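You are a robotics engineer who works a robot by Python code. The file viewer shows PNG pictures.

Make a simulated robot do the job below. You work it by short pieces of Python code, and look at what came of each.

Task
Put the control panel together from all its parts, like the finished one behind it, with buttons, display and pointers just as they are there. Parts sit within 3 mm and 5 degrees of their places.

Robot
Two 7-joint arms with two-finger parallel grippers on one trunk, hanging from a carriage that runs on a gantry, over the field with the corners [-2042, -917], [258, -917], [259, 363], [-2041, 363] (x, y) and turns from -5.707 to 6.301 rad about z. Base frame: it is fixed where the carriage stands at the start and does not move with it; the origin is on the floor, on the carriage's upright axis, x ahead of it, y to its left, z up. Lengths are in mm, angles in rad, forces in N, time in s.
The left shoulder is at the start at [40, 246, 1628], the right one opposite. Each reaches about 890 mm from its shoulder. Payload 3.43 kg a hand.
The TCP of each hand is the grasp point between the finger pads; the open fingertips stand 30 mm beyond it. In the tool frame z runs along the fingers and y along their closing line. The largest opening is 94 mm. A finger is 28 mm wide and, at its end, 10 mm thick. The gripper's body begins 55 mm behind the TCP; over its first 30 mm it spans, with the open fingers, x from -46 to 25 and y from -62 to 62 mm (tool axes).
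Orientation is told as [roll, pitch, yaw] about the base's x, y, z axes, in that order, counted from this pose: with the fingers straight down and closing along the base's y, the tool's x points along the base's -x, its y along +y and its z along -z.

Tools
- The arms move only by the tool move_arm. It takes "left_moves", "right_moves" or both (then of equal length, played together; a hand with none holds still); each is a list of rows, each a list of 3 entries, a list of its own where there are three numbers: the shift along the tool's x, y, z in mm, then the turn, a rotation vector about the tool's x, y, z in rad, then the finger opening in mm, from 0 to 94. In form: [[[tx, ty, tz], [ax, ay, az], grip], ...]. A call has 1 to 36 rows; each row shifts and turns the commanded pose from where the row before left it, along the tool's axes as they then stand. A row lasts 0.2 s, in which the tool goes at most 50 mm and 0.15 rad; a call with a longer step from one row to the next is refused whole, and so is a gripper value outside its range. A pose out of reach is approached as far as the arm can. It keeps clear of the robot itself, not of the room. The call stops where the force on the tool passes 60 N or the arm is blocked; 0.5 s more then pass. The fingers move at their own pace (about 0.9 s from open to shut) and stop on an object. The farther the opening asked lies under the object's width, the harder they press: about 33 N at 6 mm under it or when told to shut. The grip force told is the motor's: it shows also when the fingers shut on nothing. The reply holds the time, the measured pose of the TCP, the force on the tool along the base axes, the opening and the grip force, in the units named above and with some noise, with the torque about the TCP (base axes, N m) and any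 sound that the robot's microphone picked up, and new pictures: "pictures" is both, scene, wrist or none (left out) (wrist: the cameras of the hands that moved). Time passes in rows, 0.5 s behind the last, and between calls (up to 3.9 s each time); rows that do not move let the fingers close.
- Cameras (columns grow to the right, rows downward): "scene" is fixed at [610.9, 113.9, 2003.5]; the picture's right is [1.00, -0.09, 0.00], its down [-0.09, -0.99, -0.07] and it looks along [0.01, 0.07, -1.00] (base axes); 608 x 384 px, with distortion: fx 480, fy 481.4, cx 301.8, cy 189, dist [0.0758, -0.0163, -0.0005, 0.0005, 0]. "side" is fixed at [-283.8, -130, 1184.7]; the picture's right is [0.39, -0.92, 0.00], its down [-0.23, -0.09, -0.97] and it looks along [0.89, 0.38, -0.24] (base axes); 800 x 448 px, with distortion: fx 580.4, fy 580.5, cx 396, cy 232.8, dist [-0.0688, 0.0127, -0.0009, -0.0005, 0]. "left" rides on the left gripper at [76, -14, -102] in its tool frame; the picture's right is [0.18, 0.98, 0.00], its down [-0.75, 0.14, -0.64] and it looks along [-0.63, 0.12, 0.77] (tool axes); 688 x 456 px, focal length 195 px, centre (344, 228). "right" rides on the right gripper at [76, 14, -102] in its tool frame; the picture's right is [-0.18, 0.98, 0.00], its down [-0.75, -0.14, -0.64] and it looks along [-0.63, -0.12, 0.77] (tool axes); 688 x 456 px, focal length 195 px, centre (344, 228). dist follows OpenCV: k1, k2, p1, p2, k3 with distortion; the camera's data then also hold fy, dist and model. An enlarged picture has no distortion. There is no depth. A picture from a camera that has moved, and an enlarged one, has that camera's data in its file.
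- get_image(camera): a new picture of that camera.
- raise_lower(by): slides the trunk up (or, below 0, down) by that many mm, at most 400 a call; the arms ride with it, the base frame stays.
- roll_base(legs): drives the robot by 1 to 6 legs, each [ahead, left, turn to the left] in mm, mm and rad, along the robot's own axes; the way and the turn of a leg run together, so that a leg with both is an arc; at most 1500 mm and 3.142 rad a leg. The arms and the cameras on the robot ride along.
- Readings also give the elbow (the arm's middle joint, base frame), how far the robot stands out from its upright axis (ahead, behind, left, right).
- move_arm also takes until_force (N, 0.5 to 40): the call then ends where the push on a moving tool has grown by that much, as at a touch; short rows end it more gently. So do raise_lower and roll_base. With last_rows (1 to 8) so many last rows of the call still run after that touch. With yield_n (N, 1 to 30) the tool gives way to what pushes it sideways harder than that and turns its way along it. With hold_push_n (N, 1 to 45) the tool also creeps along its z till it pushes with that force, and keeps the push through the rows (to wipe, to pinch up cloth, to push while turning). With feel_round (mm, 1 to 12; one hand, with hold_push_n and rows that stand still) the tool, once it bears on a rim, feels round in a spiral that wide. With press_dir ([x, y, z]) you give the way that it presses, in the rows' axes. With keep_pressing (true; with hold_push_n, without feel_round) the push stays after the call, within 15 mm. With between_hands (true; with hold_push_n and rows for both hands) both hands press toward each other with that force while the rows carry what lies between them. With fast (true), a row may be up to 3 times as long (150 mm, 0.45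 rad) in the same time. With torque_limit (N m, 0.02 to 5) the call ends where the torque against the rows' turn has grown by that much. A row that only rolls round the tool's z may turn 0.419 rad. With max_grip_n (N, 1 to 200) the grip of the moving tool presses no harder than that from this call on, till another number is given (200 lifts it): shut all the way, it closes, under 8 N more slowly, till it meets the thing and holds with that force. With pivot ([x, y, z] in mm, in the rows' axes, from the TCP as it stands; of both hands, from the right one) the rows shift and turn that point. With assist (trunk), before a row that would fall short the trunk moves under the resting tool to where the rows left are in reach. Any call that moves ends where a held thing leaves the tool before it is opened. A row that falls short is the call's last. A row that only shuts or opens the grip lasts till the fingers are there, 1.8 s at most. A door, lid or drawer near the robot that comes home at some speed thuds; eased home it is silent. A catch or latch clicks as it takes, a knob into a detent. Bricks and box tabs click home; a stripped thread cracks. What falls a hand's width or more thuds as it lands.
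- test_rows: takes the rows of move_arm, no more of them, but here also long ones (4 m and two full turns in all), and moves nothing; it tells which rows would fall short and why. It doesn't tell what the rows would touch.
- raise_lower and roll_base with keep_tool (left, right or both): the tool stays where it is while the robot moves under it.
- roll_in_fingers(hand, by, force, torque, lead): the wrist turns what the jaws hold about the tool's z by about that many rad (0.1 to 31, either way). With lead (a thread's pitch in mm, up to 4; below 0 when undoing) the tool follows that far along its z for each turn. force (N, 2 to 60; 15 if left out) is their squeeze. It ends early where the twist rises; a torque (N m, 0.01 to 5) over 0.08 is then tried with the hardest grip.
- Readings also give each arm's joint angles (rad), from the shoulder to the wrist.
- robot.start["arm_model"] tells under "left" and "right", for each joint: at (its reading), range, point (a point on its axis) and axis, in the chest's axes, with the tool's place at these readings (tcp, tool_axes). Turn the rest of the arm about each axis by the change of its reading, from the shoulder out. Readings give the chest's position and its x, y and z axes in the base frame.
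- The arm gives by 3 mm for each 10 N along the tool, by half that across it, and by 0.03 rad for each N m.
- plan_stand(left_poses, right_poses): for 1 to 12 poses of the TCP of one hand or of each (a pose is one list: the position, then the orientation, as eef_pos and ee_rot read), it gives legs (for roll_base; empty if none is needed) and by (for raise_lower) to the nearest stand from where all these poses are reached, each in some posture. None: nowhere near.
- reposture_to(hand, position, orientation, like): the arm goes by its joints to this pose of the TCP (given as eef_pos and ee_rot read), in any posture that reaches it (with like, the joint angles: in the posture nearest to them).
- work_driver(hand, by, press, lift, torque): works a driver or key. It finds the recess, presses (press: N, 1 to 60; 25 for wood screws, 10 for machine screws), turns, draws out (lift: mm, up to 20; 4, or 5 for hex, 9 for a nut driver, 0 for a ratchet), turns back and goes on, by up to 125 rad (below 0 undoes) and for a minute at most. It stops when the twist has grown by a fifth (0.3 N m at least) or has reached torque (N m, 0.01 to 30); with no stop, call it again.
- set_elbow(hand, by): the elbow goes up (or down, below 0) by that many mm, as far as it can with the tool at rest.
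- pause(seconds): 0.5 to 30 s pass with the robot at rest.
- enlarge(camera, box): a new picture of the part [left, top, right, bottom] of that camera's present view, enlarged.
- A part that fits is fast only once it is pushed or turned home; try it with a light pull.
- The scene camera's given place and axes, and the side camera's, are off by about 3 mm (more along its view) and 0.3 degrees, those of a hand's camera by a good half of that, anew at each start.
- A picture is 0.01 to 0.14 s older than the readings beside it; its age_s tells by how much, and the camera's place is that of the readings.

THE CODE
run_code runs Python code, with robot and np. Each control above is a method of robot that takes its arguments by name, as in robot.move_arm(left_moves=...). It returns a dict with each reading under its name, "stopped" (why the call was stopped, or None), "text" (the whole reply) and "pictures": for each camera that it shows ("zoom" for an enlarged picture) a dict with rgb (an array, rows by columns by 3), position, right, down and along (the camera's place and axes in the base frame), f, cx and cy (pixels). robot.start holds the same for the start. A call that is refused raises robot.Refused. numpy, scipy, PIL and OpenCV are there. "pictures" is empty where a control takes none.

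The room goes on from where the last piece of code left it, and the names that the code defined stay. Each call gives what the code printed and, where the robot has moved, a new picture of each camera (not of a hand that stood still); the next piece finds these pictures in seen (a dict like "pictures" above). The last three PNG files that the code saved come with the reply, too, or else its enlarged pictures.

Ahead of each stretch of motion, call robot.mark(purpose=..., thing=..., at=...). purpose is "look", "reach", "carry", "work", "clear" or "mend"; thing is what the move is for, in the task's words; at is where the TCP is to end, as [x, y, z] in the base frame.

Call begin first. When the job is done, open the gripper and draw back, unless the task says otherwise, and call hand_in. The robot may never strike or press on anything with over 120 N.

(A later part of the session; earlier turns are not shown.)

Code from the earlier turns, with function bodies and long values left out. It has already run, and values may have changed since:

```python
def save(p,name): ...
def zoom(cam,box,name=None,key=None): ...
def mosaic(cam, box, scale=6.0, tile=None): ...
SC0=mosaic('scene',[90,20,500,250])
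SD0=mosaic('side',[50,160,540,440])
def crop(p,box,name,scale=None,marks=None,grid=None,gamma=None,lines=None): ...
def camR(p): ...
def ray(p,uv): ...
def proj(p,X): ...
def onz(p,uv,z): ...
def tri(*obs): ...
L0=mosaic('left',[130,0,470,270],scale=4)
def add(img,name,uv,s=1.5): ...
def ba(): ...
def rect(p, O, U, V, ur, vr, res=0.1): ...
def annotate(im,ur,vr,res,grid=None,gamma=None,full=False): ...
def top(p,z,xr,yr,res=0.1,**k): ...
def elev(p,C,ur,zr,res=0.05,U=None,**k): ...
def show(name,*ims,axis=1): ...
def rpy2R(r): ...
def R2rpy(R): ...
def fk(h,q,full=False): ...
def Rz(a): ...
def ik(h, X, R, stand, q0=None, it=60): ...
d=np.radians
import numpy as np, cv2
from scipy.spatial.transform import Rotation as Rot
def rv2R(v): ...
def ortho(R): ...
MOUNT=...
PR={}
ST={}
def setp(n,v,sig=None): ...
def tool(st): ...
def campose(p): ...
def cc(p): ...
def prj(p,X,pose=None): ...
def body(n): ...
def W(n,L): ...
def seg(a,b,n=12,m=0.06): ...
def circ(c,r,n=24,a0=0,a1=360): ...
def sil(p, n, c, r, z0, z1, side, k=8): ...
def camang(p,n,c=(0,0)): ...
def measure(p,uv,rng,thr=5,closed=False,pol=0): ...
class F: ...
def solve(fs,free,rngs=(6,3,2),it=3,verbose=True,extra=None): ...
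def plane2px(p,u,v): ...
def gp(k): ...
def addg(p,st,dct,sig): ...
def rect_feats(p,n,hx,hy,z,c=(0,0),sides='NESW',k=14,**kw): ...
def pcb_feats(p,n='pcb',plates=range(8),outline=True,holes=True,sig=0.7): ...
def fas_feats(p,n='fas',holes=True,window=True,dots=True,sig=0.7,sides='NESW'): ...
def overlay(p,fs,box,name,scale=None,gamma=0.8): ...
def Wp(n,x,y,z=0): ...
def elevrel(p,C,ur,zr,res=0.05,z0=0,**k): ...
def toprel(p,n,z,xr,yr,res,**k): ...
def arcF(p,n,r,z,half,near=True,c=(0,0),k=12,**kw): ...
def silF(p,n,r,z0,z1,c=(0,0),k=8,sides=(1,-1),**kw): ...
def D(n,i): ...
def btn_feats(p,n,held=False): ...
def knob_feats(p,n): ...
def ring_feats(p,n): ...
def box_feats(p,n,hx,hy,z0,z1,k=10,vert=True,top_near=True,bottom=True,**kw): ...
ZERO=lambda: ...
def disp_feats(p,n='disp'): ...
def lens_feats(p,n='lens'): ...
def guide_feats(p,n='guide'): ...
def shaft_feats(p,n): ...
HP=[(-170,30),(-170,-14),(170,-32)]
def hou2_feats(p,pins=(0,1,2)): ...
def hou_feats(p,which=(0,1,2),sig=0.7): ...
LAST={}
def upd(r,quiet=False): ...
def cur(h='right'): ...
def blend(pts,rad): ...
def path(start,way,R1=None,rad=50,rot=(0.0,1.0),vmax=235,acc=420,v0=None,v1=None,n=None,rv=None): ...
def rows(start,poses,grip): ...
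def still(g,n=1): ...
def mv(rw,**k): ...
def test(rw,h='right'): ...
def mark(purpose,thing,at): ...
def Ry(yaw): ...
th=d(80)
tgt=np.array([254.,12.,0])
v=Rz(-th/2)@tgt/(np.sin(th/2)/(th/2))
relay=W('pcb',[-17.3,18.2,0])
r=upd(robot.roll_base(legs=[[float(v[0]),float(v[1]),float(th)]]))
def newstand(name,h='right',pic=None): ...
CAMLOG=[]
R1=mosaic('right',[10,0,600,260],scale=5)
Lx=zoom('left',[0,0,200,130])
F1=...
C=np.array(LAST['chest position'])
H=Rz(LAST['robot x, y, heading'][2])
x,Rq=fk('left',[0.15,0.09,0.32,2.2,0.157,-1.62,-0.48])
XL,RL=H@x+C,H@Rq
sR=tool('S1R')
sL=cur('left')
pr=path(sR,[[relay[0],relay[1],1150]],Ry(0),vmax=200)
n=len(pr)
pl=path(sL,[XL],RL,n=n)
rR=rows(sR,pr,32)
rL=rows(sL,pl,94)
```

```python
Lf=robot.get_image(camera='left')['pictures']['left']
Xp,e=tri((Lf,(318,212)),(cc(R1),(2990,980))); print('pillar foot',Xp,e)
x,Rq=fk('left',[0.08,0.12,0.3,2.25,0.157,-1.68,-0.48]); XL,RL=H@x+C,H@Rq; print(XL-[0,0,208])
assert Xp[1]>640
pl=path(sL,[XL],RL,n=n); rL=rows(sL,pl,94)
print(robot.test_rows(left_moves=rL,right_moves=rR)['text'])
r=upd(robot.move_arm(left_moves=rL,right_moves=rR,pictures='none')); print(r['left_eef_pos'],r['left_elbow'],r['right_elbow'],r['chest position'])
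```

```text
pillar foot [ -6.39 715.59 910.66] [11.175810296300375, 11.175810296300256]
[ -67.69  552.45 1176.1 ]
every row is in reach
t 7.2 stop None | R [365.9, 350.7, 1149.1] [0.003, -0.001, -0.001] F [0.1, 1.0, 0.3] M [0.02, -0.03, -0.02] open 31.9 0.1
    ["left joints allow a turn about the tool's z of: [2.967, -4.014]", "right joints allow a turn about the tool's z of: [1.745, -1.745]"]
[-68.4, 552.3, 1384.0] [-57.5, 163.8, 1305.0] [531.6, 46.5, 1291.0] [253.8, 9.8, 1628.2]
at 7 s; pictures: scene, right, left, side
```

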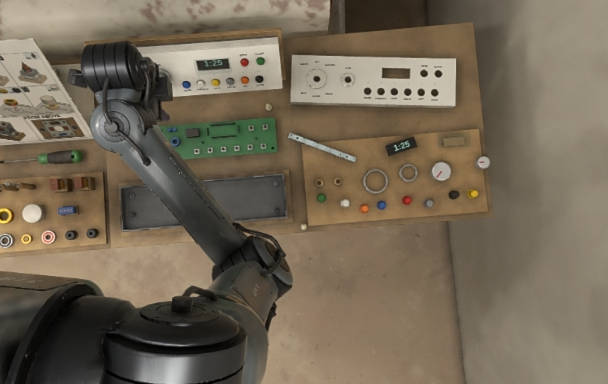

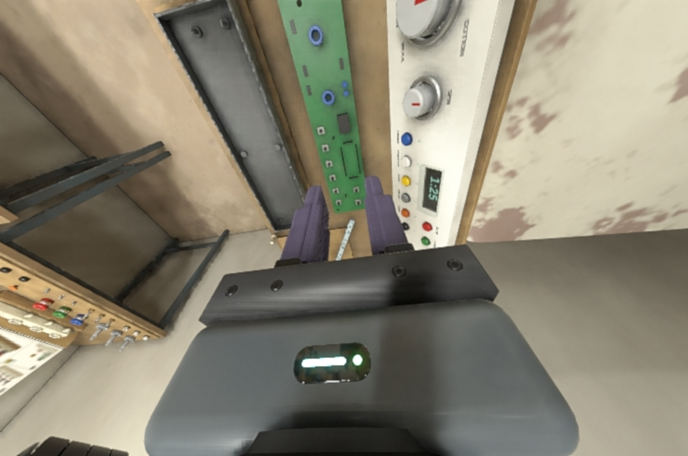

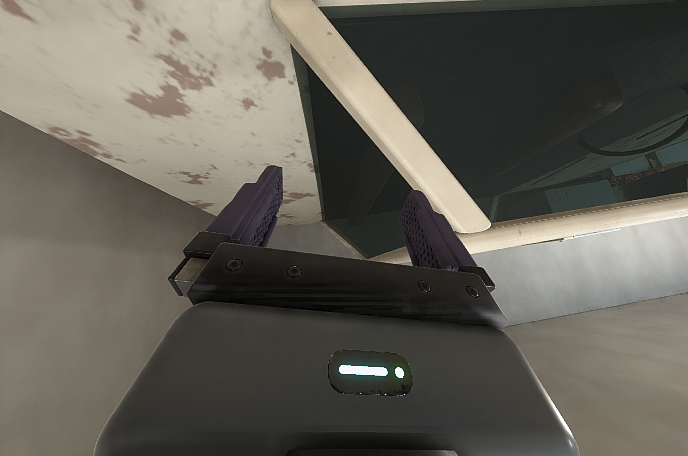

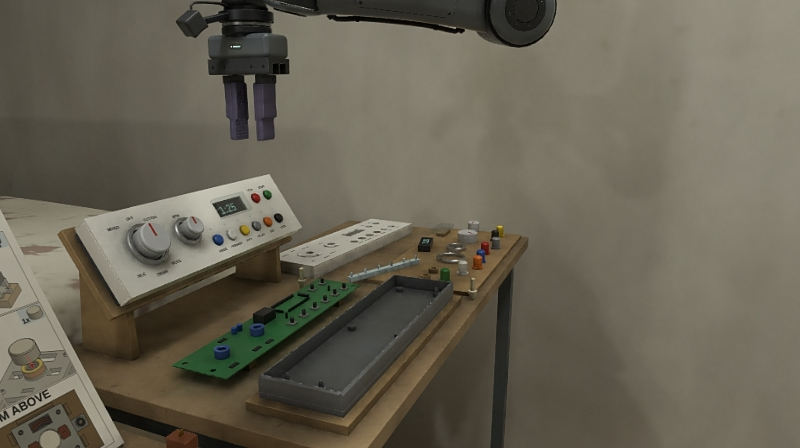

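```python
r=upd(robot.raise_lower(by=-208)); print(r['left_eef_pos'],r['left_elbow'],r['right_elbow'],r['chest position'],r['right_joint angles'])
def handpic(name,box=(190,0,520,260),scale=3.0):
    p=mosaic('right',list(box),scale=scale); newstand(name,pic=p); p['st']=name; return p
R2=handpic('S2R',(120,0,560,260),3)
F2=pcb_feats(R2)
sd=solve(F2,['S2R'],rngs=(8,5,3,2),it=2)
print(tool('S2R')[0],R2rpy(tool('S2R')[1])*1e3)
overlay(R2,F2,[0,0,R2['rgb'].shape[1],R2['rgb'].shape[0]],'a.png',scale=0.9)
```

```text
t 10.3 stop None | R [366.6, 350.6, 943.2] [0.003, -0.001, 0.001] F [0.4, -1.2, 0.4] M [0.0, 0.01, 0.0] open 31.9 0.0
[-67.1, 553.2, 1176.2] [-53.9, 163.0, 1095.7] [530.3, 42.8, 1083.4] [253.0, 9.1, 1422.0] [0.066, 0.122, -0.784, 1.82, 0.567, -1.815, 1.609]
cam-derived minus reading (tool axes) [-0.96  0.34  0.11] [ 0.55  0.62 -0.23]
n 72 median |r| 0.48 prior 3.8
  S2R [-0.22 -0.02 -0.93  0.09 -0.38  0.01] +- [0.16 0.1  0.16 0.96 0.68 0.55]
[366.38 350.58 942.27] [ 3.09 -1.38  1.01]
at 10 s; pictures: scene, right, left, side, a.png
```

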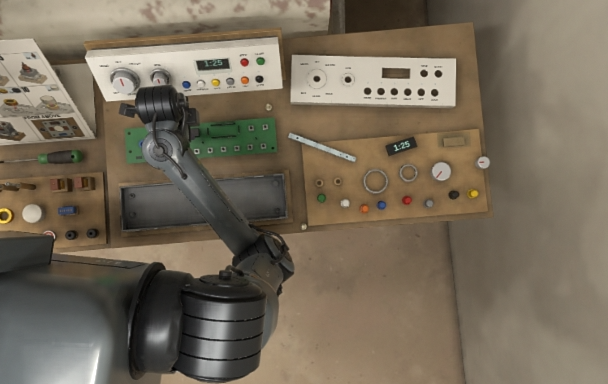

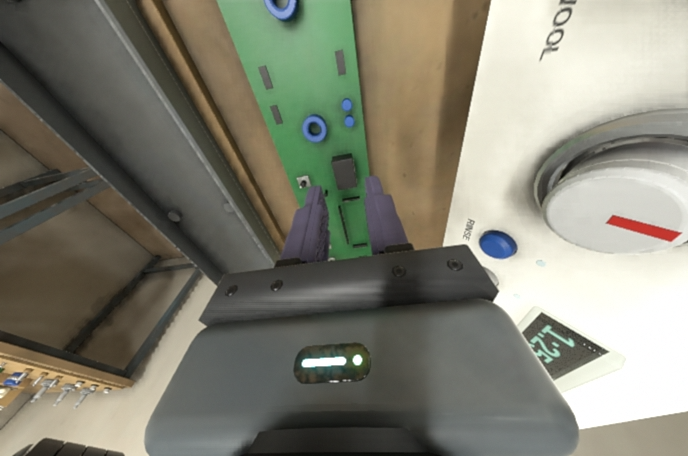

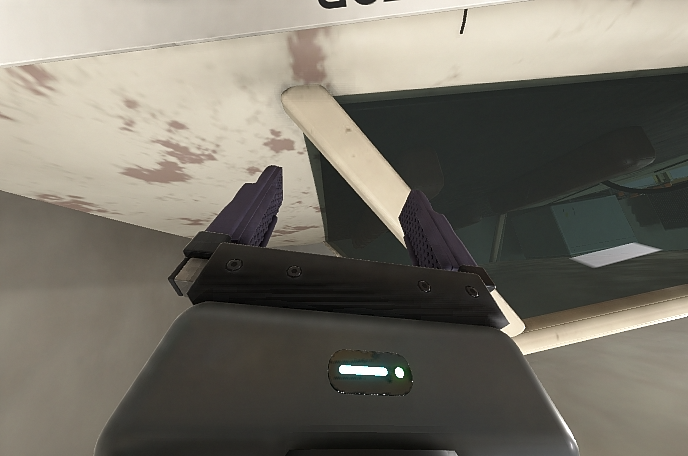

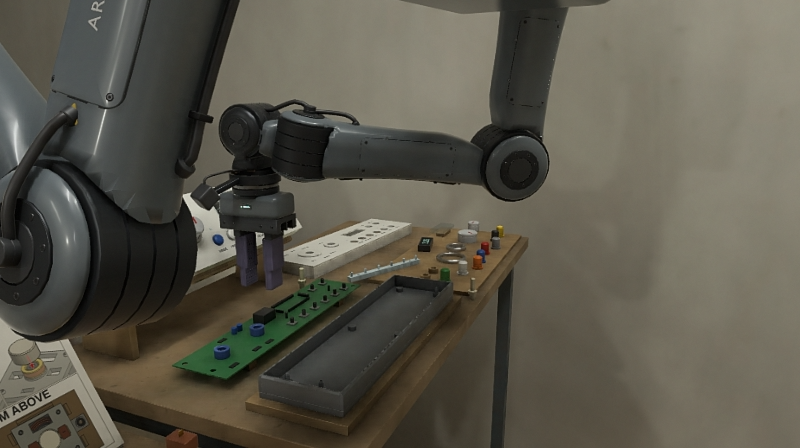

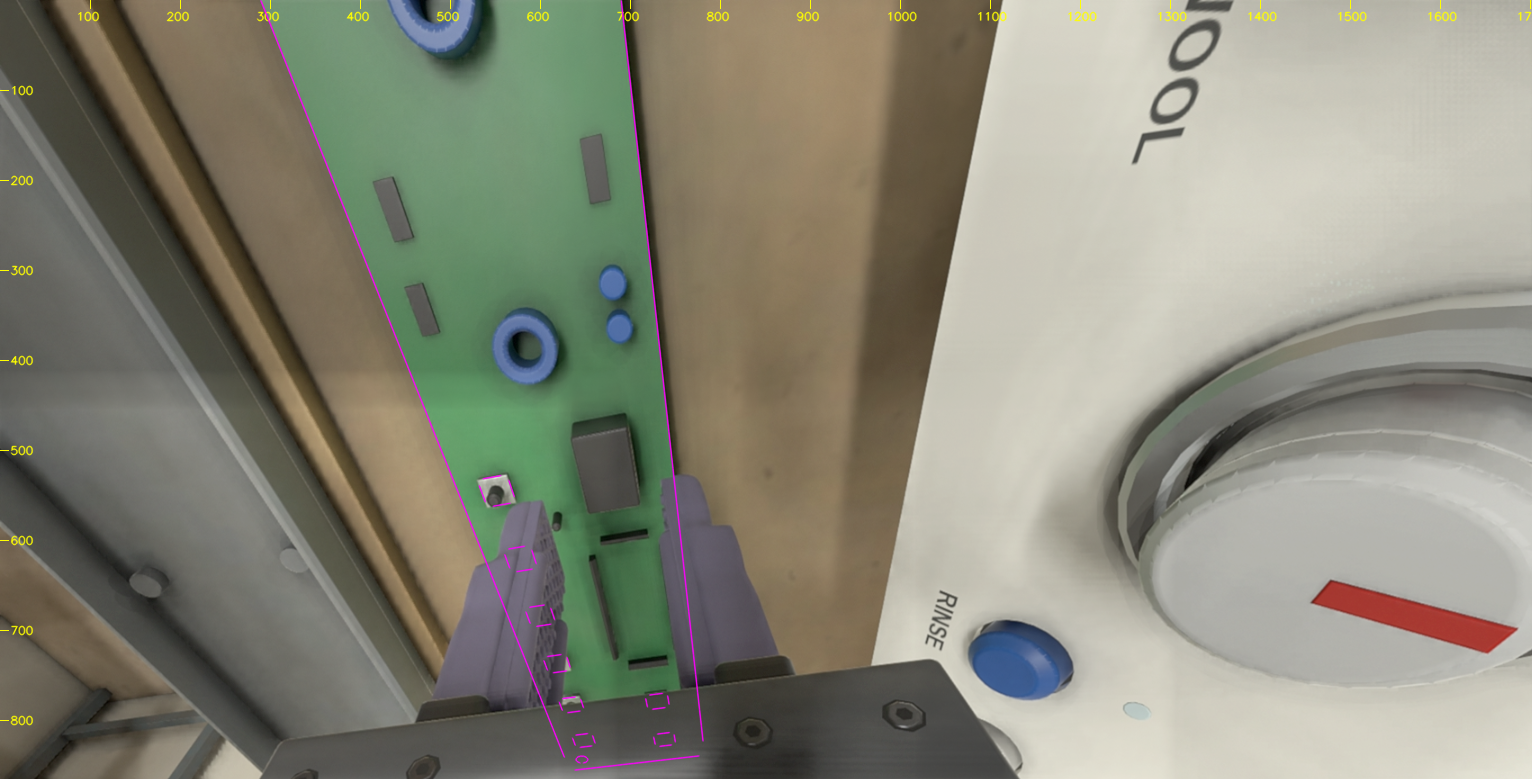

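```python
src4=r'''
def boxpts(x,y,z): return np.array([[a,b,c] for a in x for b in y for c in z],float)
def grip_boxes(o):
    B=[boxpts((-25,25),(-48.5,48.5),(-105,-54.5)),boxpts((-46,-20),(-25,25),(-110,-68))]
    for s_ in (1,-1):
        B+=[boxpts((-14.2,14.2),(s_*(o/2-0.5),s_*(o/2+11.6)),(4,30.5)),boxpts((-14.2,14.2),(s_*(o/2-2.5),s_*(o/2+14.8)),(-44,5)),boxpts((-16,16),(s_*(o/2+3),s_*(o/2+16)),(-55,-43))]
    return B
def masked(p,st,o,extra=(),grow=2):
    q=dict(p); im=np.maximum(p['rgb'],1)*(p['rgb'].sum(2,keepdims=True)>0); im=np.ascontiguousarray(im.astype(np.uint8)); cp=campose(p)
    sets=([W(st,b) for b in grip_boxes(o)] if st else [])+list(extra)
    for X in sets:
        c=(X-cp[0])@cp[1]
        if (c[:,2]<3).any(): X=X[c[:,2]>=3]
        if len(X)<3: continue
        hull=cv2.convexHull(prj(p,X,cp).clip(-2e4,2e4).astype(np.float32)).astype(np.int32)
        cv2.fillConvexPoly(im,hull,(0,0,0)); cv2.polylines(im,[hull],True,(0,0,0),grow)
    q['rgb']=im; q['raw']=p['rgb']; return q
def pcb2_feats(p,n='pcb',sig=0.7,enc=(0,1),relay=True):
    out=[]
    for i in range(4):
        for s_,(a,b) in {'N':((-1,1),(1,1)),'E':((1,1),(1,-1)),'S':((1,-1),(-1,-1)),'W':((-1,-1),(-1,1))}.items():
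            def fn(i=i,a=a,b=b):
                c=PR['ch'][2*i:2*i+2]; h=PR['chd']; X,R=body(n); o=(campose(p)[0]-X)@R
                m=(np.array(a)+b)/2; z=0.1 if (o[:2]-c-m*h[:2])@m>0 else h[2]
                return W(n,seg([c[0]+a[0]*h[0],c[1]+a[1]*h[1],z],[c[0]+b[0]*h[0],c[1]+b[1]*h[1],z],5 if m[1] else 3,0.2))
            out.append(F(p,fn,tag='chip',sig=sig,thr=3))
    for i in enc:
        c=[(-135,0),(-60,0)][i]
        out+=arcF(p,n,D('en',0),lambda:PR['en'][1]-0.2,75,near=False,c=c,sig=sig)+arcF(p,n,D('en',0),0.1,60,c=c,sig=sig)
    if relay:
        X,R=body(n); o=(campose(p)[0]-X)@R; rl=PR['rl']
        for s_,(a,b) in {'N':((-1,1),(1,1)),'E':((1,1),(1,-1)),'S':((1,-1),(-1,-1)),'W':((-1,-1),(-1,1))}.items():
            m=(np.array(a)+b)/2; vis=(o[:2]-rl[:2]-m*rl[2:4])@m>0
            def fn(a=a,b=b,vis=vis):
                r=PR['rl']; z=0.15 if vis else r[4]-0.15
                return W(n,seg([r[0]+a[0]*r[2],r[1]+a[1]*r[3],z],[r[0]+b[0]*r[2],r[1]+b[1]*r[3],z],6,0.15))
            out.append(F(p,fn,tag='relay',sig=sig,thr=3))
    return out
def overlay(p,fs,box=None,name='a.png',scale=None,gamma=0.8,dots=True):
    L=[prj(p,f.fn()) for f in fs if f.p is p and not f.point]
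    q=dict(p); q['rgb']=p.get('raw',p['rgb'])
    if box is None: box=[0,0,q['rgb'].shape[1],q['rgb'].shape[0]]
    crop(q,box,name,scale=scale,lines=[l for l in L if np.abs(l).max()<1e4],gamma=gamma)
'''
open('fw4.py','w').write(src4); exec(src4)
setp('ch',[-150,-30,-100,-28,-75,-30,-98,30],1.); setp('chd',[7,3,1.2],[.3,.3,.5]); setp('en',[10,11],[.3,.5]); setp('rl',[-17.3,18.2,15,10,14.5],[1,1,.5,.5,1])
R2m=masked(R2,'S2R',32); R1m=masked(R1,'S1R',94)
F2=pcb_feats(R2m,holes=False)+pcb2_feats(R2m)+fas_feats(R2m,'mod',holes=False,window=False,sides='S')
FE2=pcb2_feats(SC0)+pcb2_feats(SD0)+pcb2_feats(R1m)+pcb2_feats(L0)
sd=solve(FE2+F2,['S2R','ch','chd','en','rl'],rngs=(4,3,2),it=2)
print(tool('S2R')[0],R2rpy(tool('S2R')[1])*1e3)
overlay(R2m,F2,[250,0,950,800],'a.png',scale=1.5); overlay(SD0,FE2,[780,860,1700,1350],'b.png',scale=1.6)
```

```text
n 497 median |r| 0.27 prior 6.7
  S2R [-0.54  0.11 -0.88 -0.81 -0.59  0.33] +- [0.06 0.04 0.05 0.55 0.64 0.43]
  ch [-149.93  -29.94  -99.95  -27.97  -74.96  -29.96  -98.01   30.05] +- [0.08 0.07 0.06 0.05 0.06 0.05 0.04 0.04]
  chd [7.05 3.04 1.36] +- [0.03 0.02 0.04]
  en [ 9.9  11.43] +- [0.02 0.04]
  rl [-16.95  18.12  14.93   9.95  14.82] +- [0.04 0.03 0.04 0.03 0.06]
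[366.06 350.71 942.32] [ 2.19 -1.59  1.34]
at 10 s; pictures: a.png, b.png
```

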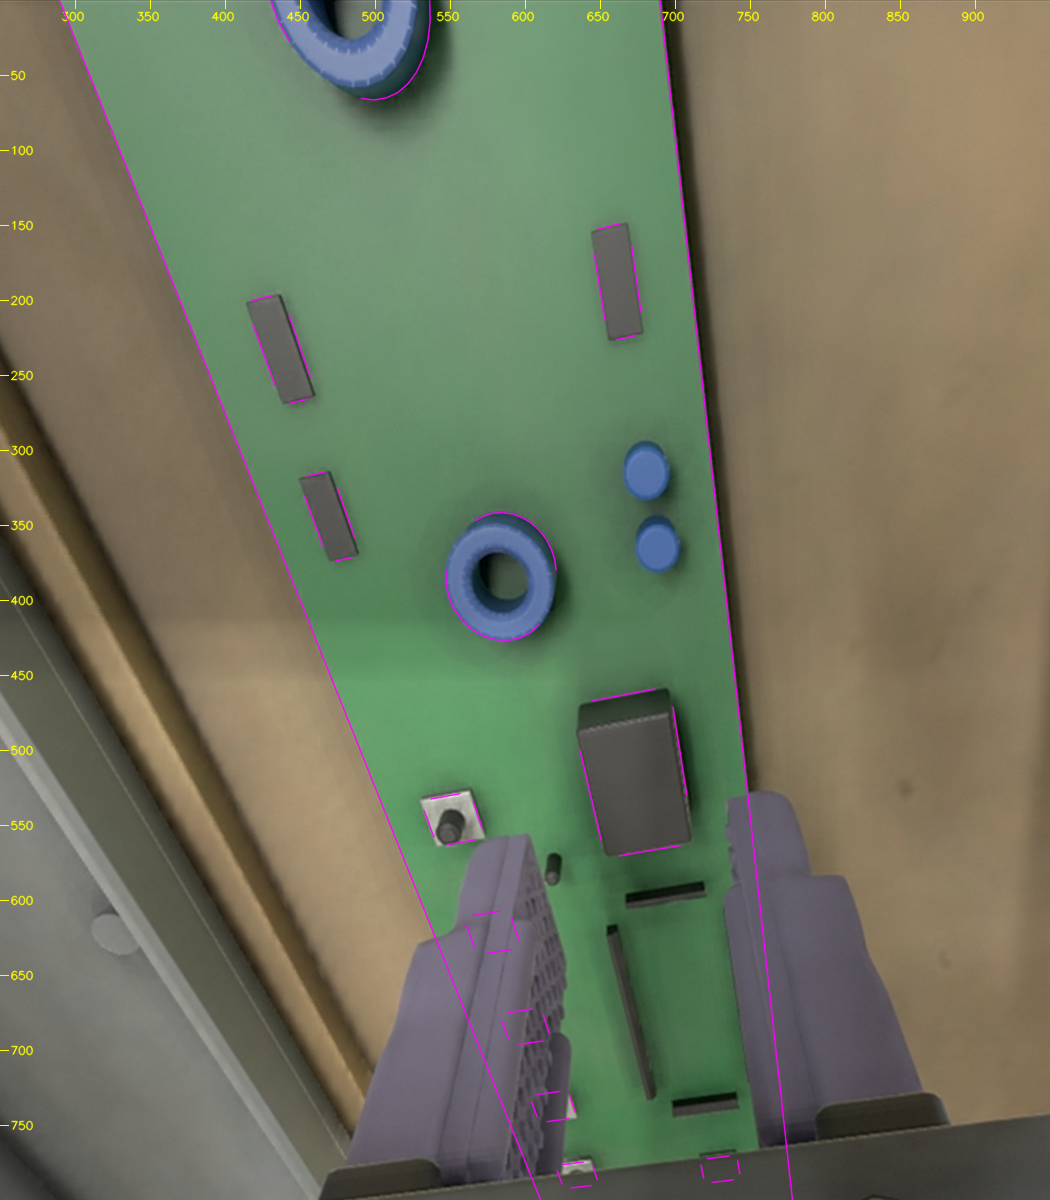

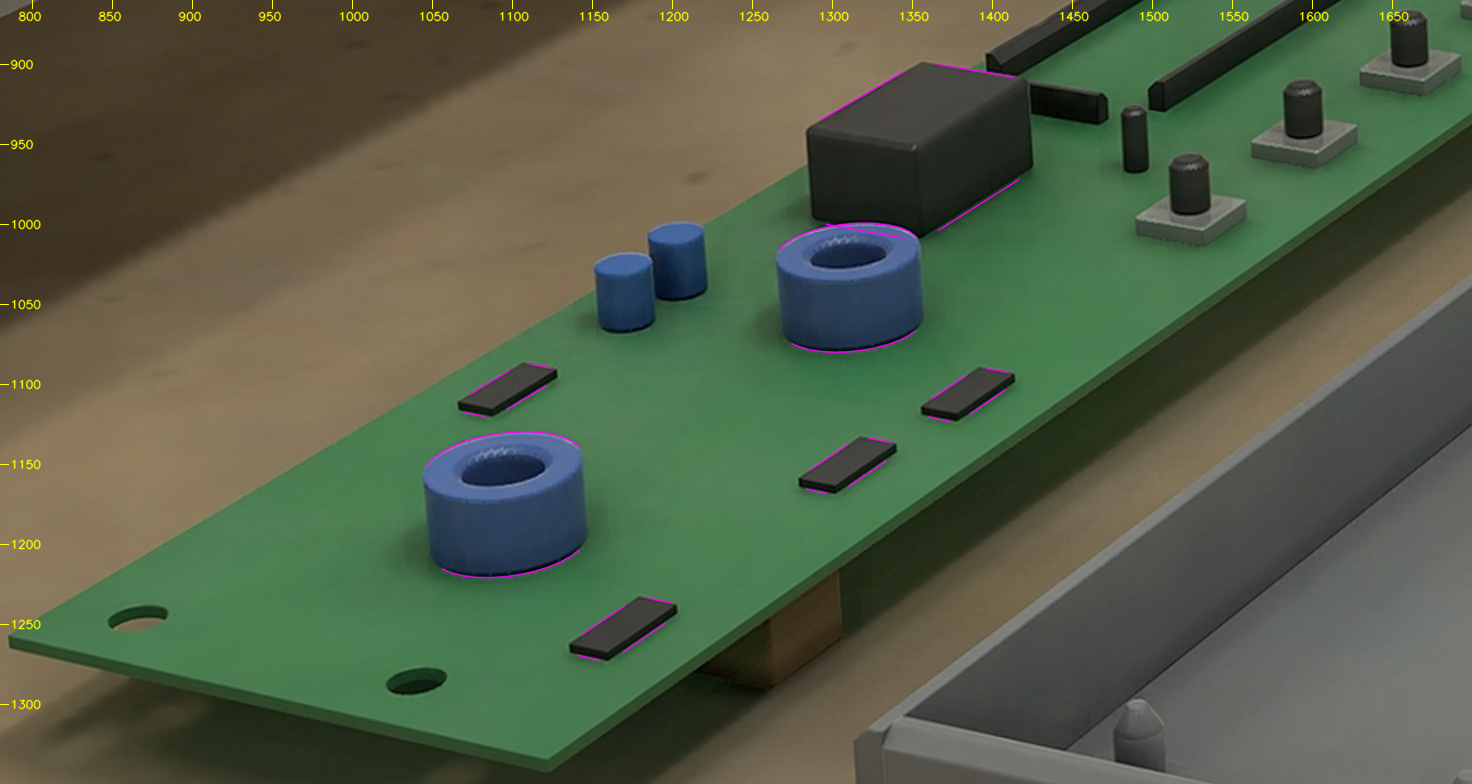

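```python
s=tool('S2R'); G=W('pcb',[-16.5,18.1,31.6])
rw=rows(s,path(s,[G],Ry(0),vmax=120,v1=(12,40)),32)+still(32)+still(0)
r=mv(rw)
assert 16<r['right_opening']<21.5 and r['stopped'] is None
off=G-W('pcb',[0,0,0])
Hh=W('hou',[0,0,18.6])+off
mark('carry','circuit board',W('hou',[0,0,1.6])+off)
s=(G,Ry(0))
rw=rows(s,path(s,[G+[0,0,45],[Hh[0],Hh[1],G[2]+45],Hh],rad=[25,15],vmax=160,acc=300,v0=(5,40)),0)
r=mv(rw)
```

```text
t 12.4 stop None | R [366.7, 351.1, 888.5] [0.003, -0.001, 0.001] F [0.5, 0.4, 0.5] M [0.02, 0.2, 0.03] open 19.6 33.4
    ["right joints allow a turn about the tool's z of: [2.094, -4.538]"]
t 15.1 stop None | R [366.3, 200.3, 914.4] [-0.003, 0.0, 0.0] F [-0.1, 0.4, -1.7] M [0.0, 0.02, -0.03] open 19.6 32.9
    ["right joints allow a turn about the tool's z of: [1.571, -5.76]"]
at 15 s; pictures: scene, right, side
```

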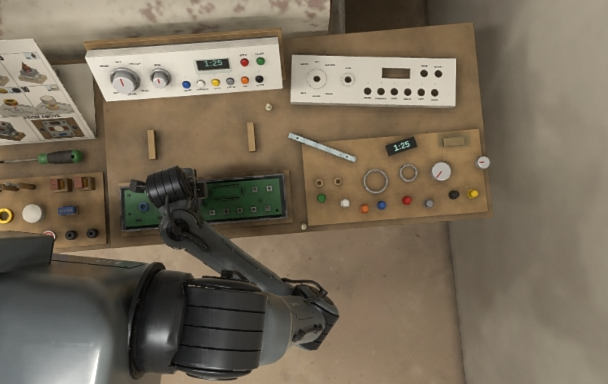

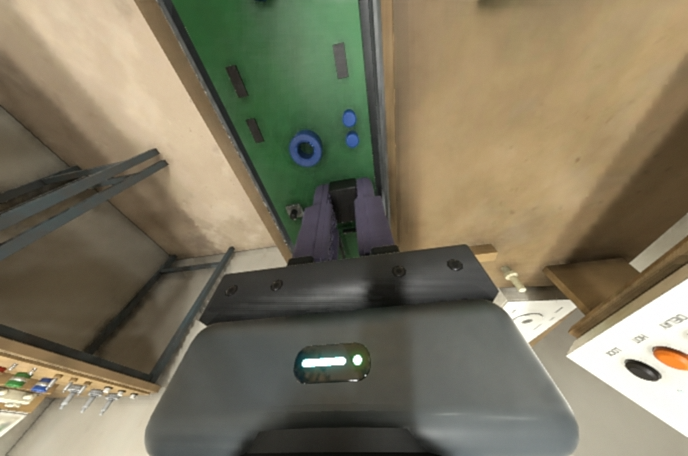

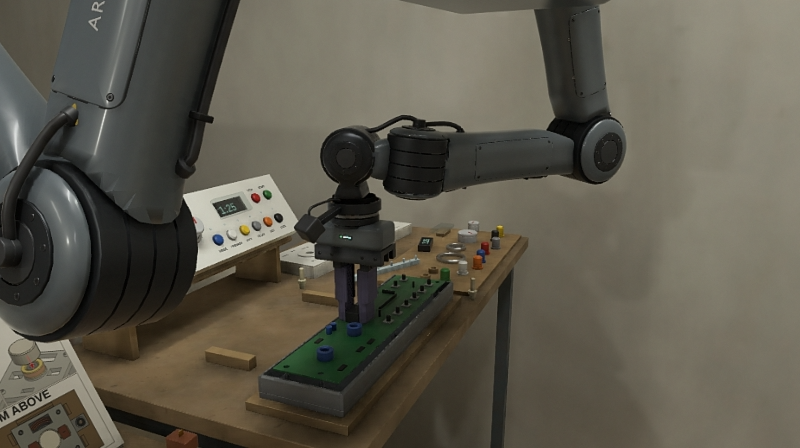

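```python
def scpic(box=(112,165,300,240)): return mosaic('scene',list(box))
def sdpic(box=(250,265,470,410)): return mosaic('side',list(box))
SCa=scpic(); SDa=sdpic(); newstand('S3R')
PCB0=PR['pcb'].copy()
setp('pcbh',[*(cur()[0]-off),0,0,0],[3,3,3,30,30,30])
SDam=masked(SDa,'S3R',20)
Fa=pcb_feats(SCa,'pcbh')+pcb2_feats(SCa,'pcbh',relay=False)+pcb_feats(SDam,'pcbh')+pcb2_feats(SDam,'pcbh',relay=False)
sd=solve(Fa,['pcbh'],rngs=(10,6,3,2),it=2)
for c in HP: print(c,W('pcbh',[*c,-1.6])-W('hou',[*c,0]))
overlay(SCa,Fa,None,'a.png',scale=1.3); overlay(SDam,Fa,None,'b.png',scale=1.1)
```

```text
n 578 median |r| 0.46 prior 0.2
  pcbh [383.27 182.01 883.75  -2.09  -4.5    1.1 ] +- [0.02 0.02 0.02 0.15 0.5  0.11]
(-170, 30) [ 0.14  0.13 16.86]
(-170, -14) [ 0.05  0.13 17.06]
(170, -32) [ 0.01 -0.59 16.77]
at 15 s; pictures: b.png
```

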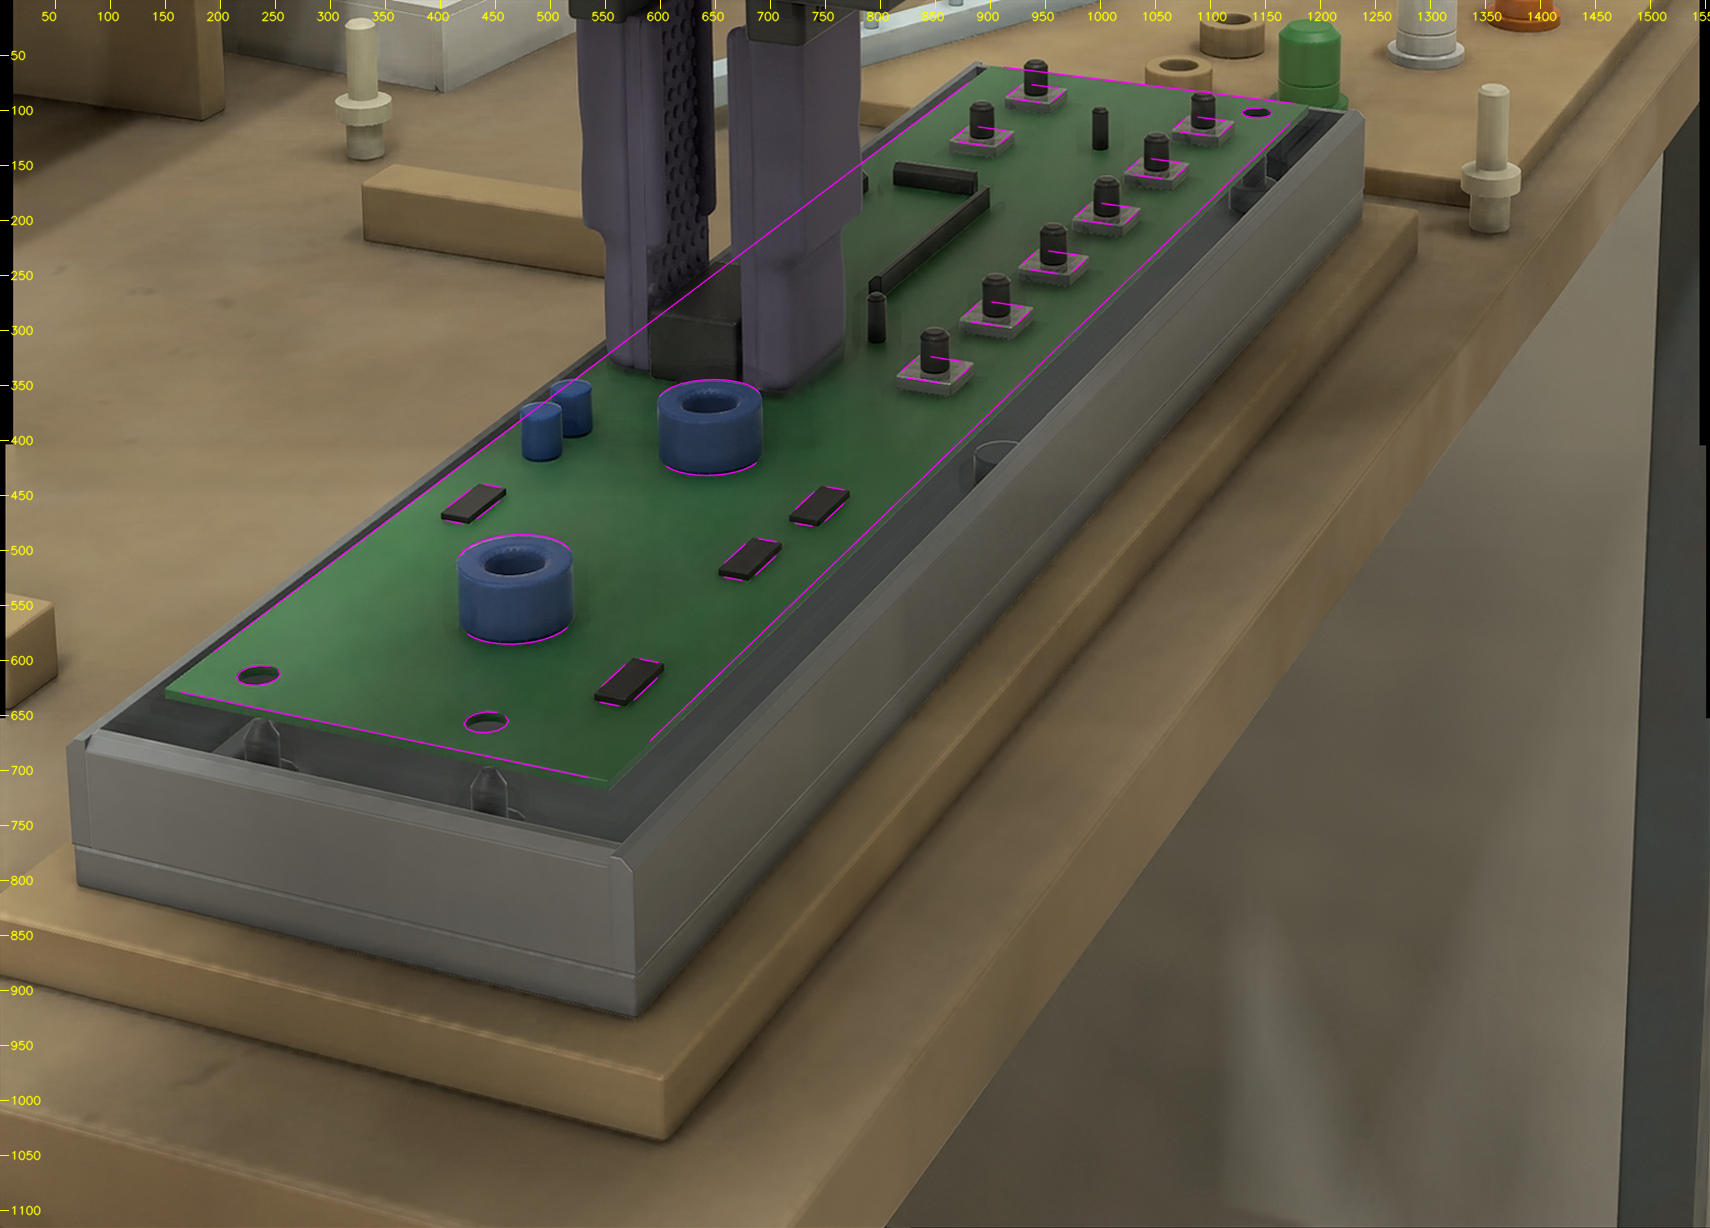

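```python
def aim(st,held,Xt,Rt):
    X,R=tool(st) if isinstance(st,str) else st; Xh,Rh=body(held); dR=Rt@Rh.T
    return np.array(Xt)+dR@(X-Xh), dR@R
s=tool('S3R'); Xt,Rt=aim(s,'pcbh',W('hou',[0,0,1.6]),body('hou')[1]); print(Xt,Xt-s[0])
poses=[(Xt+[0,0,h],Rt) for h in (13.5,9.5,6,3,1,-0.5,-2,-3.5,-5)]
r=mv(rows(s,poses,0),until_force=25); print(r['text'][-300:])
```

```text
[366.15 200.35 897.65] [ -0.15   0.05 -16.75]
t 17.2 stop None | R [366.7, 200.9, 898.4] [0.003, 0.002, 0.001] F [0.2, -3.6, 16.0] M [-0.03, -0.4, -0.1] open 19.6 32.7
    ["right joints allow a turn about the tool's z of: [1.571, -5.934]"]
low a turn about the tool's z of: [1.571, -5.934]
trunk travel left (down, up): [-573.0, 208.0]
robot x, y, heading: [254.6, 10.4, 1.382]
stands out: [504.0, 94.0, 482.0, 424.0]
chest position: [253.3, 9.1, 1422.2]
chest axes: [[0.1888, 0.982, 0.0], [-0.982, 0.1888, -0.0004], [-0.0004, 0.0001, 1.0]]
at 17 s; pictures: scene, right, side
```

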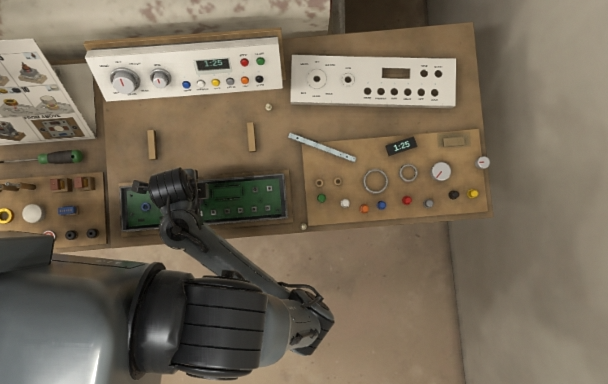

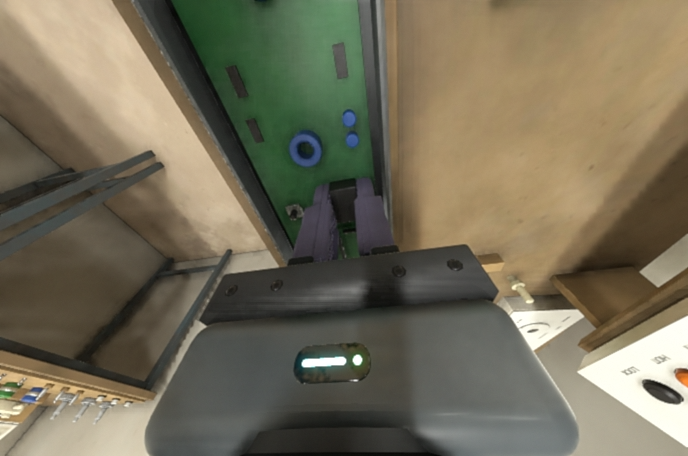

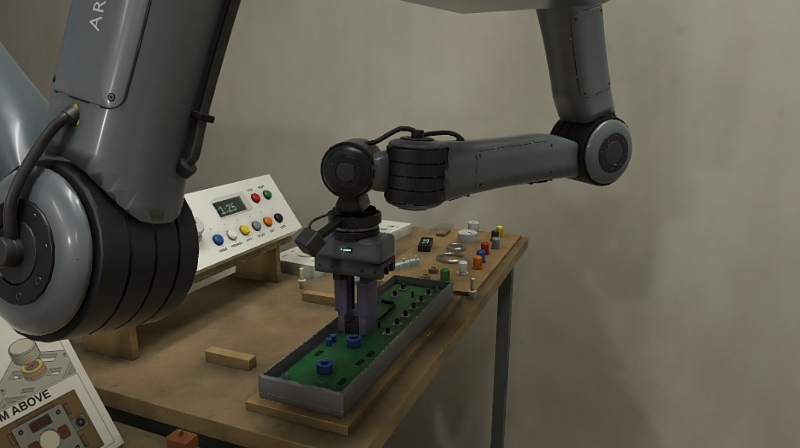

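```python
SCb=scpic(); SDb=sdpic(); newstand('S4R')
setp('pcbh',[*W('hou',[0,0,1.8]),0,0,0],[3,3,3,30,30,30])
def wall_sets():
    return [W('hou',boxpts((-193,193),(-53,-49),(-14,14))),W('hou',boxpts((-193,-189),(-53,53),(-14,14))),W('hou',boxpts((-193,193),(49,53),(-14,14))),W('hou',boxpts((189,193),(-53,53),(-14,14)))]
SDbm=masked(SDb,'S4R',20,extra=wall_sets()[:2])
Fb=pcb_feats(SCb,'pcbh')+pcb2_feats(SCb,'pcbh',relay=False)+pcb_feats(SDbm,'pcbh')+pcb2_feats(SDbm,'pcbh',relay=False)
sd=solve(Fb,['pcbh'],rngs=(5,3,2),it=2)
for c in HP: print(c,W('pcbh',[*c,-1.6])-W('hou',[*c,0]))
overlay(SCb,Fb,[0,0,1200,500],'a.png',scale=1.3); overlay(SDbm,Fb,None,'b.png',scale=1.1)
```

```text
n 522 median |r| 0.47 prior 0.1
  pcbh [382.66 182.78 867.43  -0.2    0.34  -0.36] +- [0.02 0.02 0.02 0.16 0.6  0.13]
(-170, 30) [-0.52  0.59  0.43]
(-170, -14) [-0.53  0.59  0.42]
(170, -32) [-0.54  0.51  0.54]
at 17 s; pictures: a.png, b.png
```

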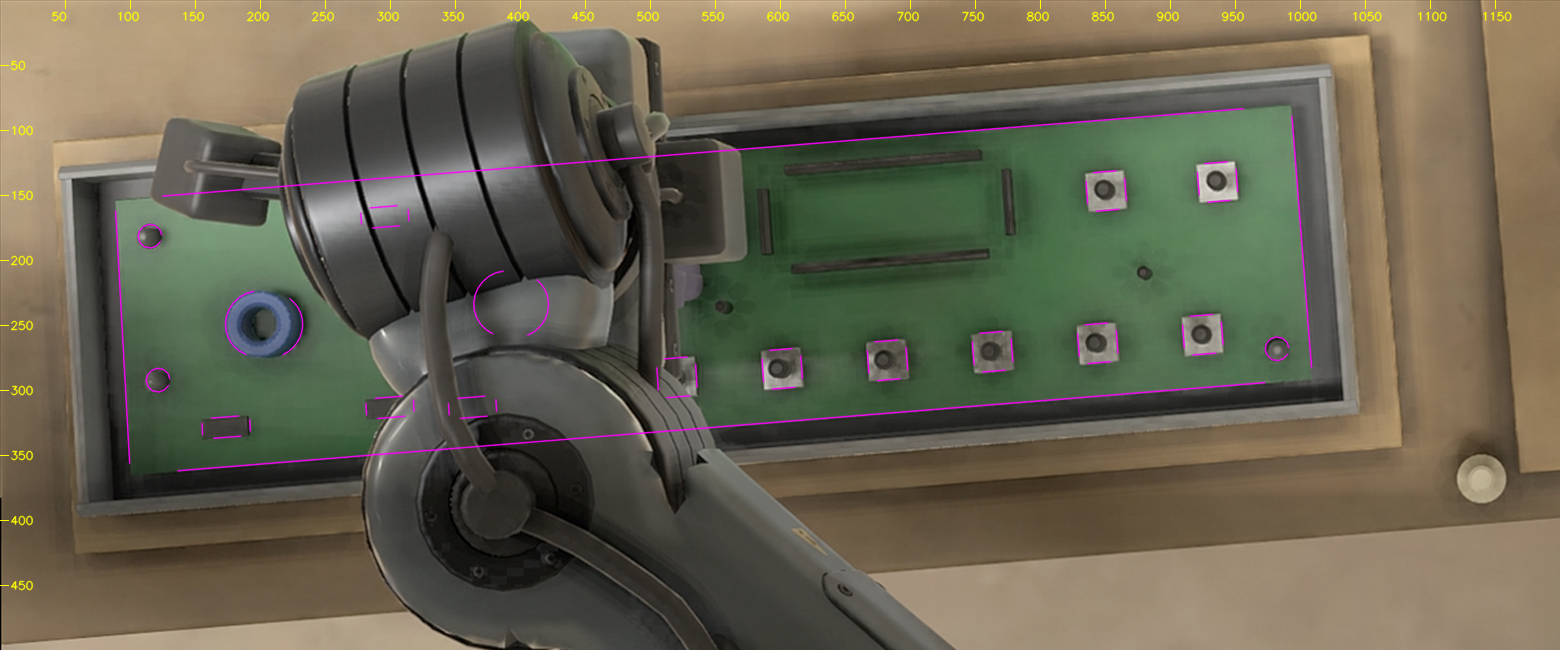

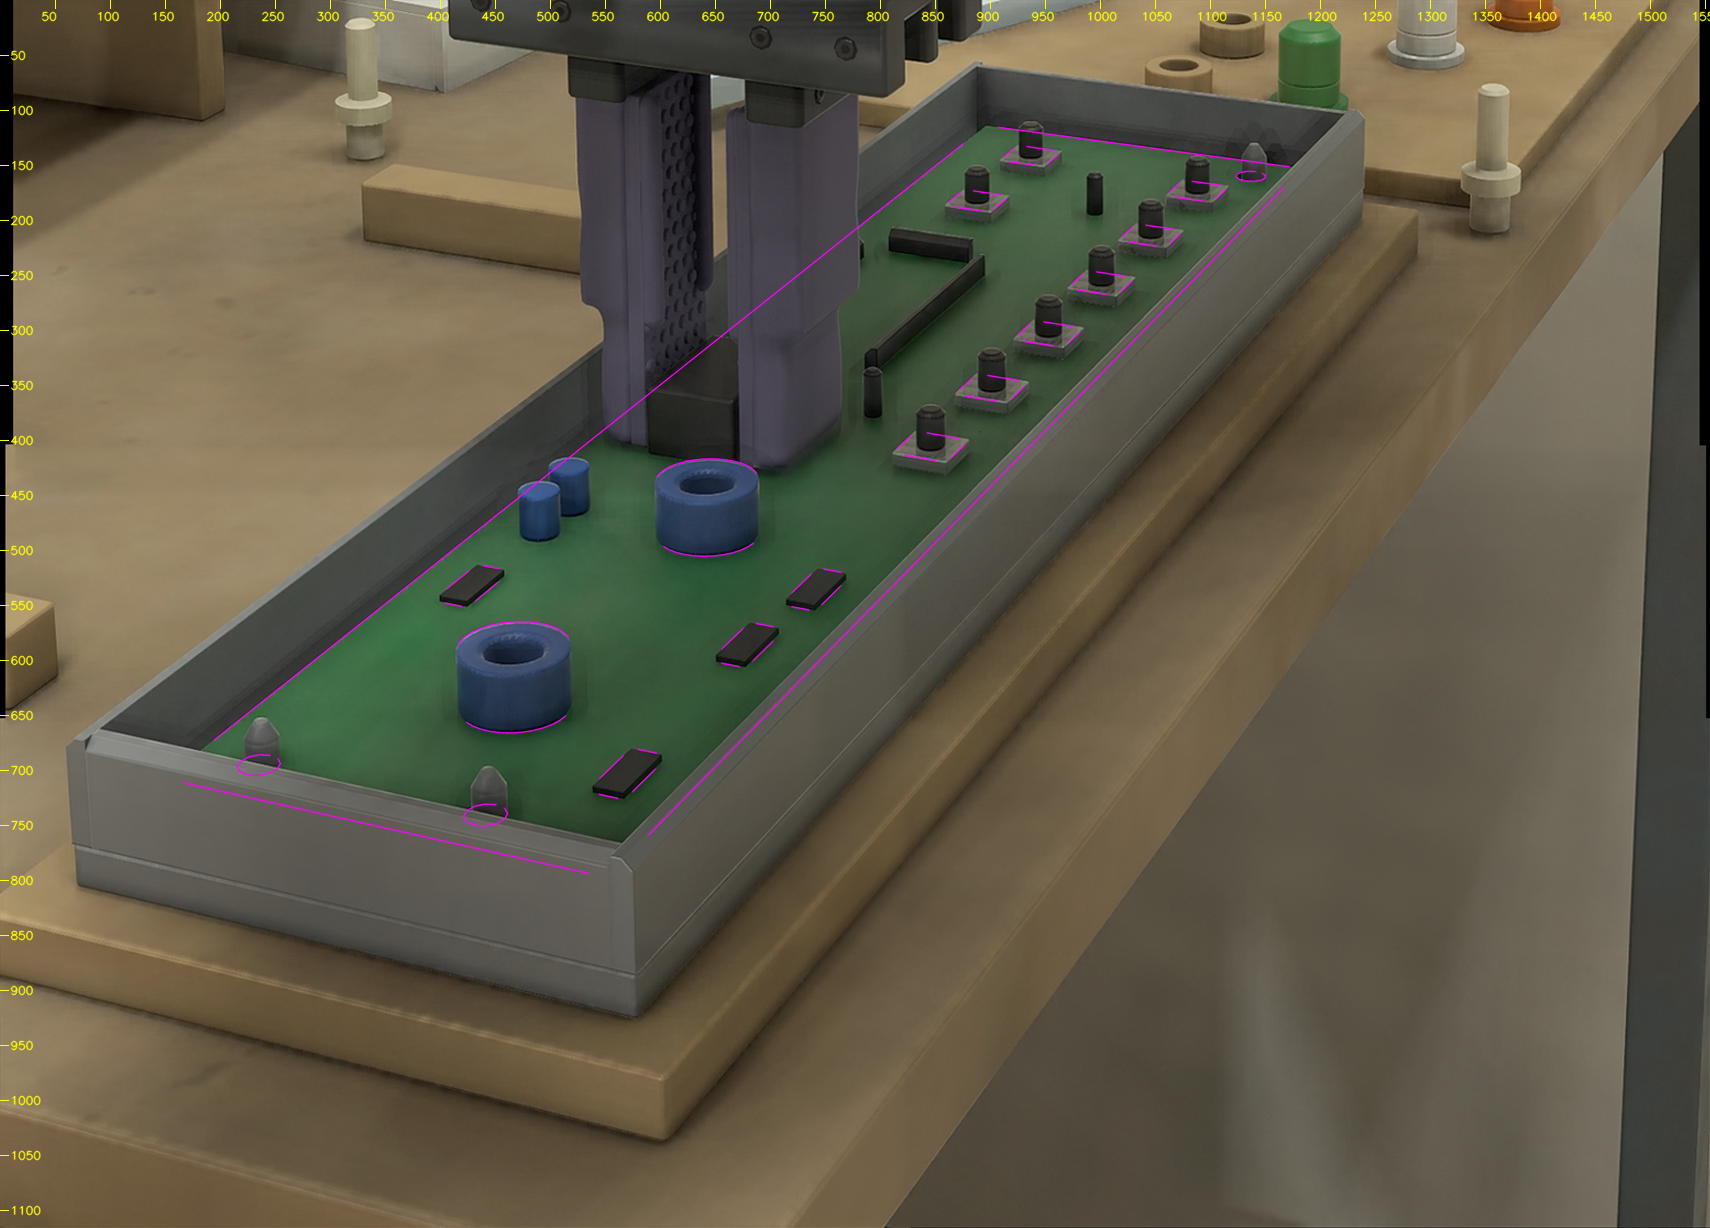

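```python
mark('work','circuit board',Xt+[0,0,2])
s=(Xt+[0,0,-5],Rt)
r=mv(rows(s,[(Xt+[0,0,h],Rt) for h in (-1.5,1,2.0)],0)+still(0,2))
```

```text
t 18.3 stop None | R [366.5, 200.5, 900.3] [0.007, 0.001, -0.001] F [0.4, 1.4, -1.8] M [0.02, 0.03, 0.01] open 19.6 33.2
    ["right joints allow a turn about the tool's z of: [1.571, -5.934]"]
at 18 s; pictures: scene, side
```

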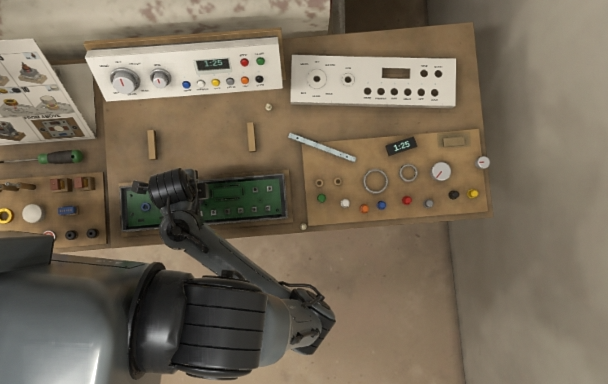

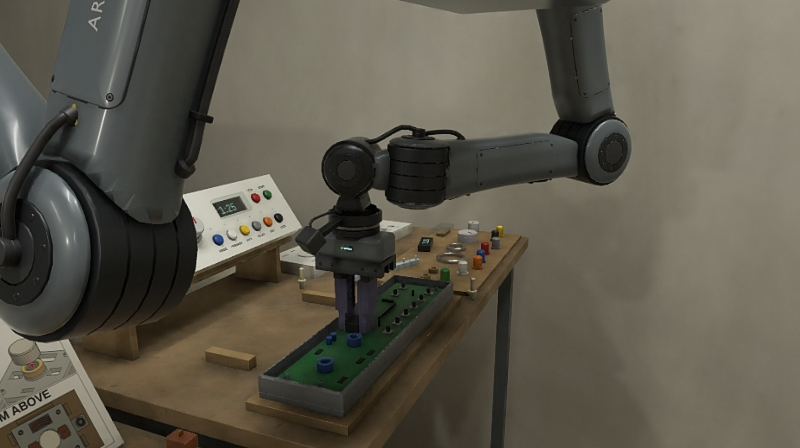

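```python
src5=r'''
CMD=[None]
def go(poses,grip,pre=(),post=(),check=True,**k):
    rw=list(pre)+rows(CMD[0],poses,grip)+list(post)
    assert len(rw)<=36,len(rw)
    if check:
        t=robot.test_rows(right_moves=rw)['text']
        assert t.startswith('every row is in reach'),t
    r=mv(rw,**k)
    if r['stopped'] is None:
        if poses: CMD[0]=poses[-1]
        print('   rows',len(rw),'reading-cmd',np.array(r['right_eef_pos'])-CMD[0][0],Rot.from_matrix(cur()[1]@CMD[0][1].T).as_rotvec()*1e3,'elbow',r['right_elbow'],'chest z',r['chest position'][2])
    else: CMD[0]=cur()
    return r
def up(h): return np.array([0,0,h],float)
'''
exec(src5)
CMD[0]=(np.array([366.69,200.33,900.55]),Ry(0))
mark('carry','circuit board',CMD[0][0]-up(2))
r=go([(CMD[0][0]-up(1.3),Ry(0)),(CMD[0][0]-up(2),Ry(0))],0,post=still(30))
tl=d(22); Rs1=rpy2R([0,-tl,d(90)]); print(Rs1[:,2])
tip=np.array([*PR['sh1'][:2],855.6+3.8]); G1=tip-Rs1[:,2]*30; print(G1)
X0=CMD[0][0]
poses=path(CMD[0],[X0+up(62),G1-Rs1[:,2]*75,G1],Rs1,rad=[35,45],rot=(25,35),v0=(8,70),v1=(15,45))
print(len(poses)); test(rows(CMD[0],poses,22))
for X,R in poses: print(X+R[:,2]*30,end=' ')
```

```text
t 19.4 stop None | R [365.8, 200.0, 898.7] [0.004, 0.0, 0.001] F [-0.6, 0.8, -0.1] M [-0.03, 0.0, 0.01] open 30.3 0.1
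    ["right joints allow a turn about the tool's z of: [1.571, -5.934]"]
   rows 3 reading-cmd [-0.89 -0.33  0.15] [4. 0. 1.] elbow [598.7, -63.9, 1100.8] chest z 1422.0
[ 0.    0.37 -0.93]
[551.01 389.17 887.22]
19
test 19 rows: every row is in reach
[366.69 200.33 876.51] [366.75 200.38 898.42] [372.06 205.06 919.5 ] [386.55 217.84 929.4 ] [403.08 232.65 929.91] [418.87 246.99 929.69] [434.53 261.38 929.51] [450.04 275.8  929.36] [465.41 290.24 929.25] [480.62 304.67 929.16] [495.69 319.06 929.1 ] [510.62 333.41 929.05] [525.29 347.79 928.5 ] [539.49 364.08 922.15] [548.66 379.16 906.55] [551.01 389.87 885.49] [551.01 395.06 872.64] [551.01 398.38 864.42] [551.01 400.41 859.4 ]
at 19 s; pictures: scene, right, side
```

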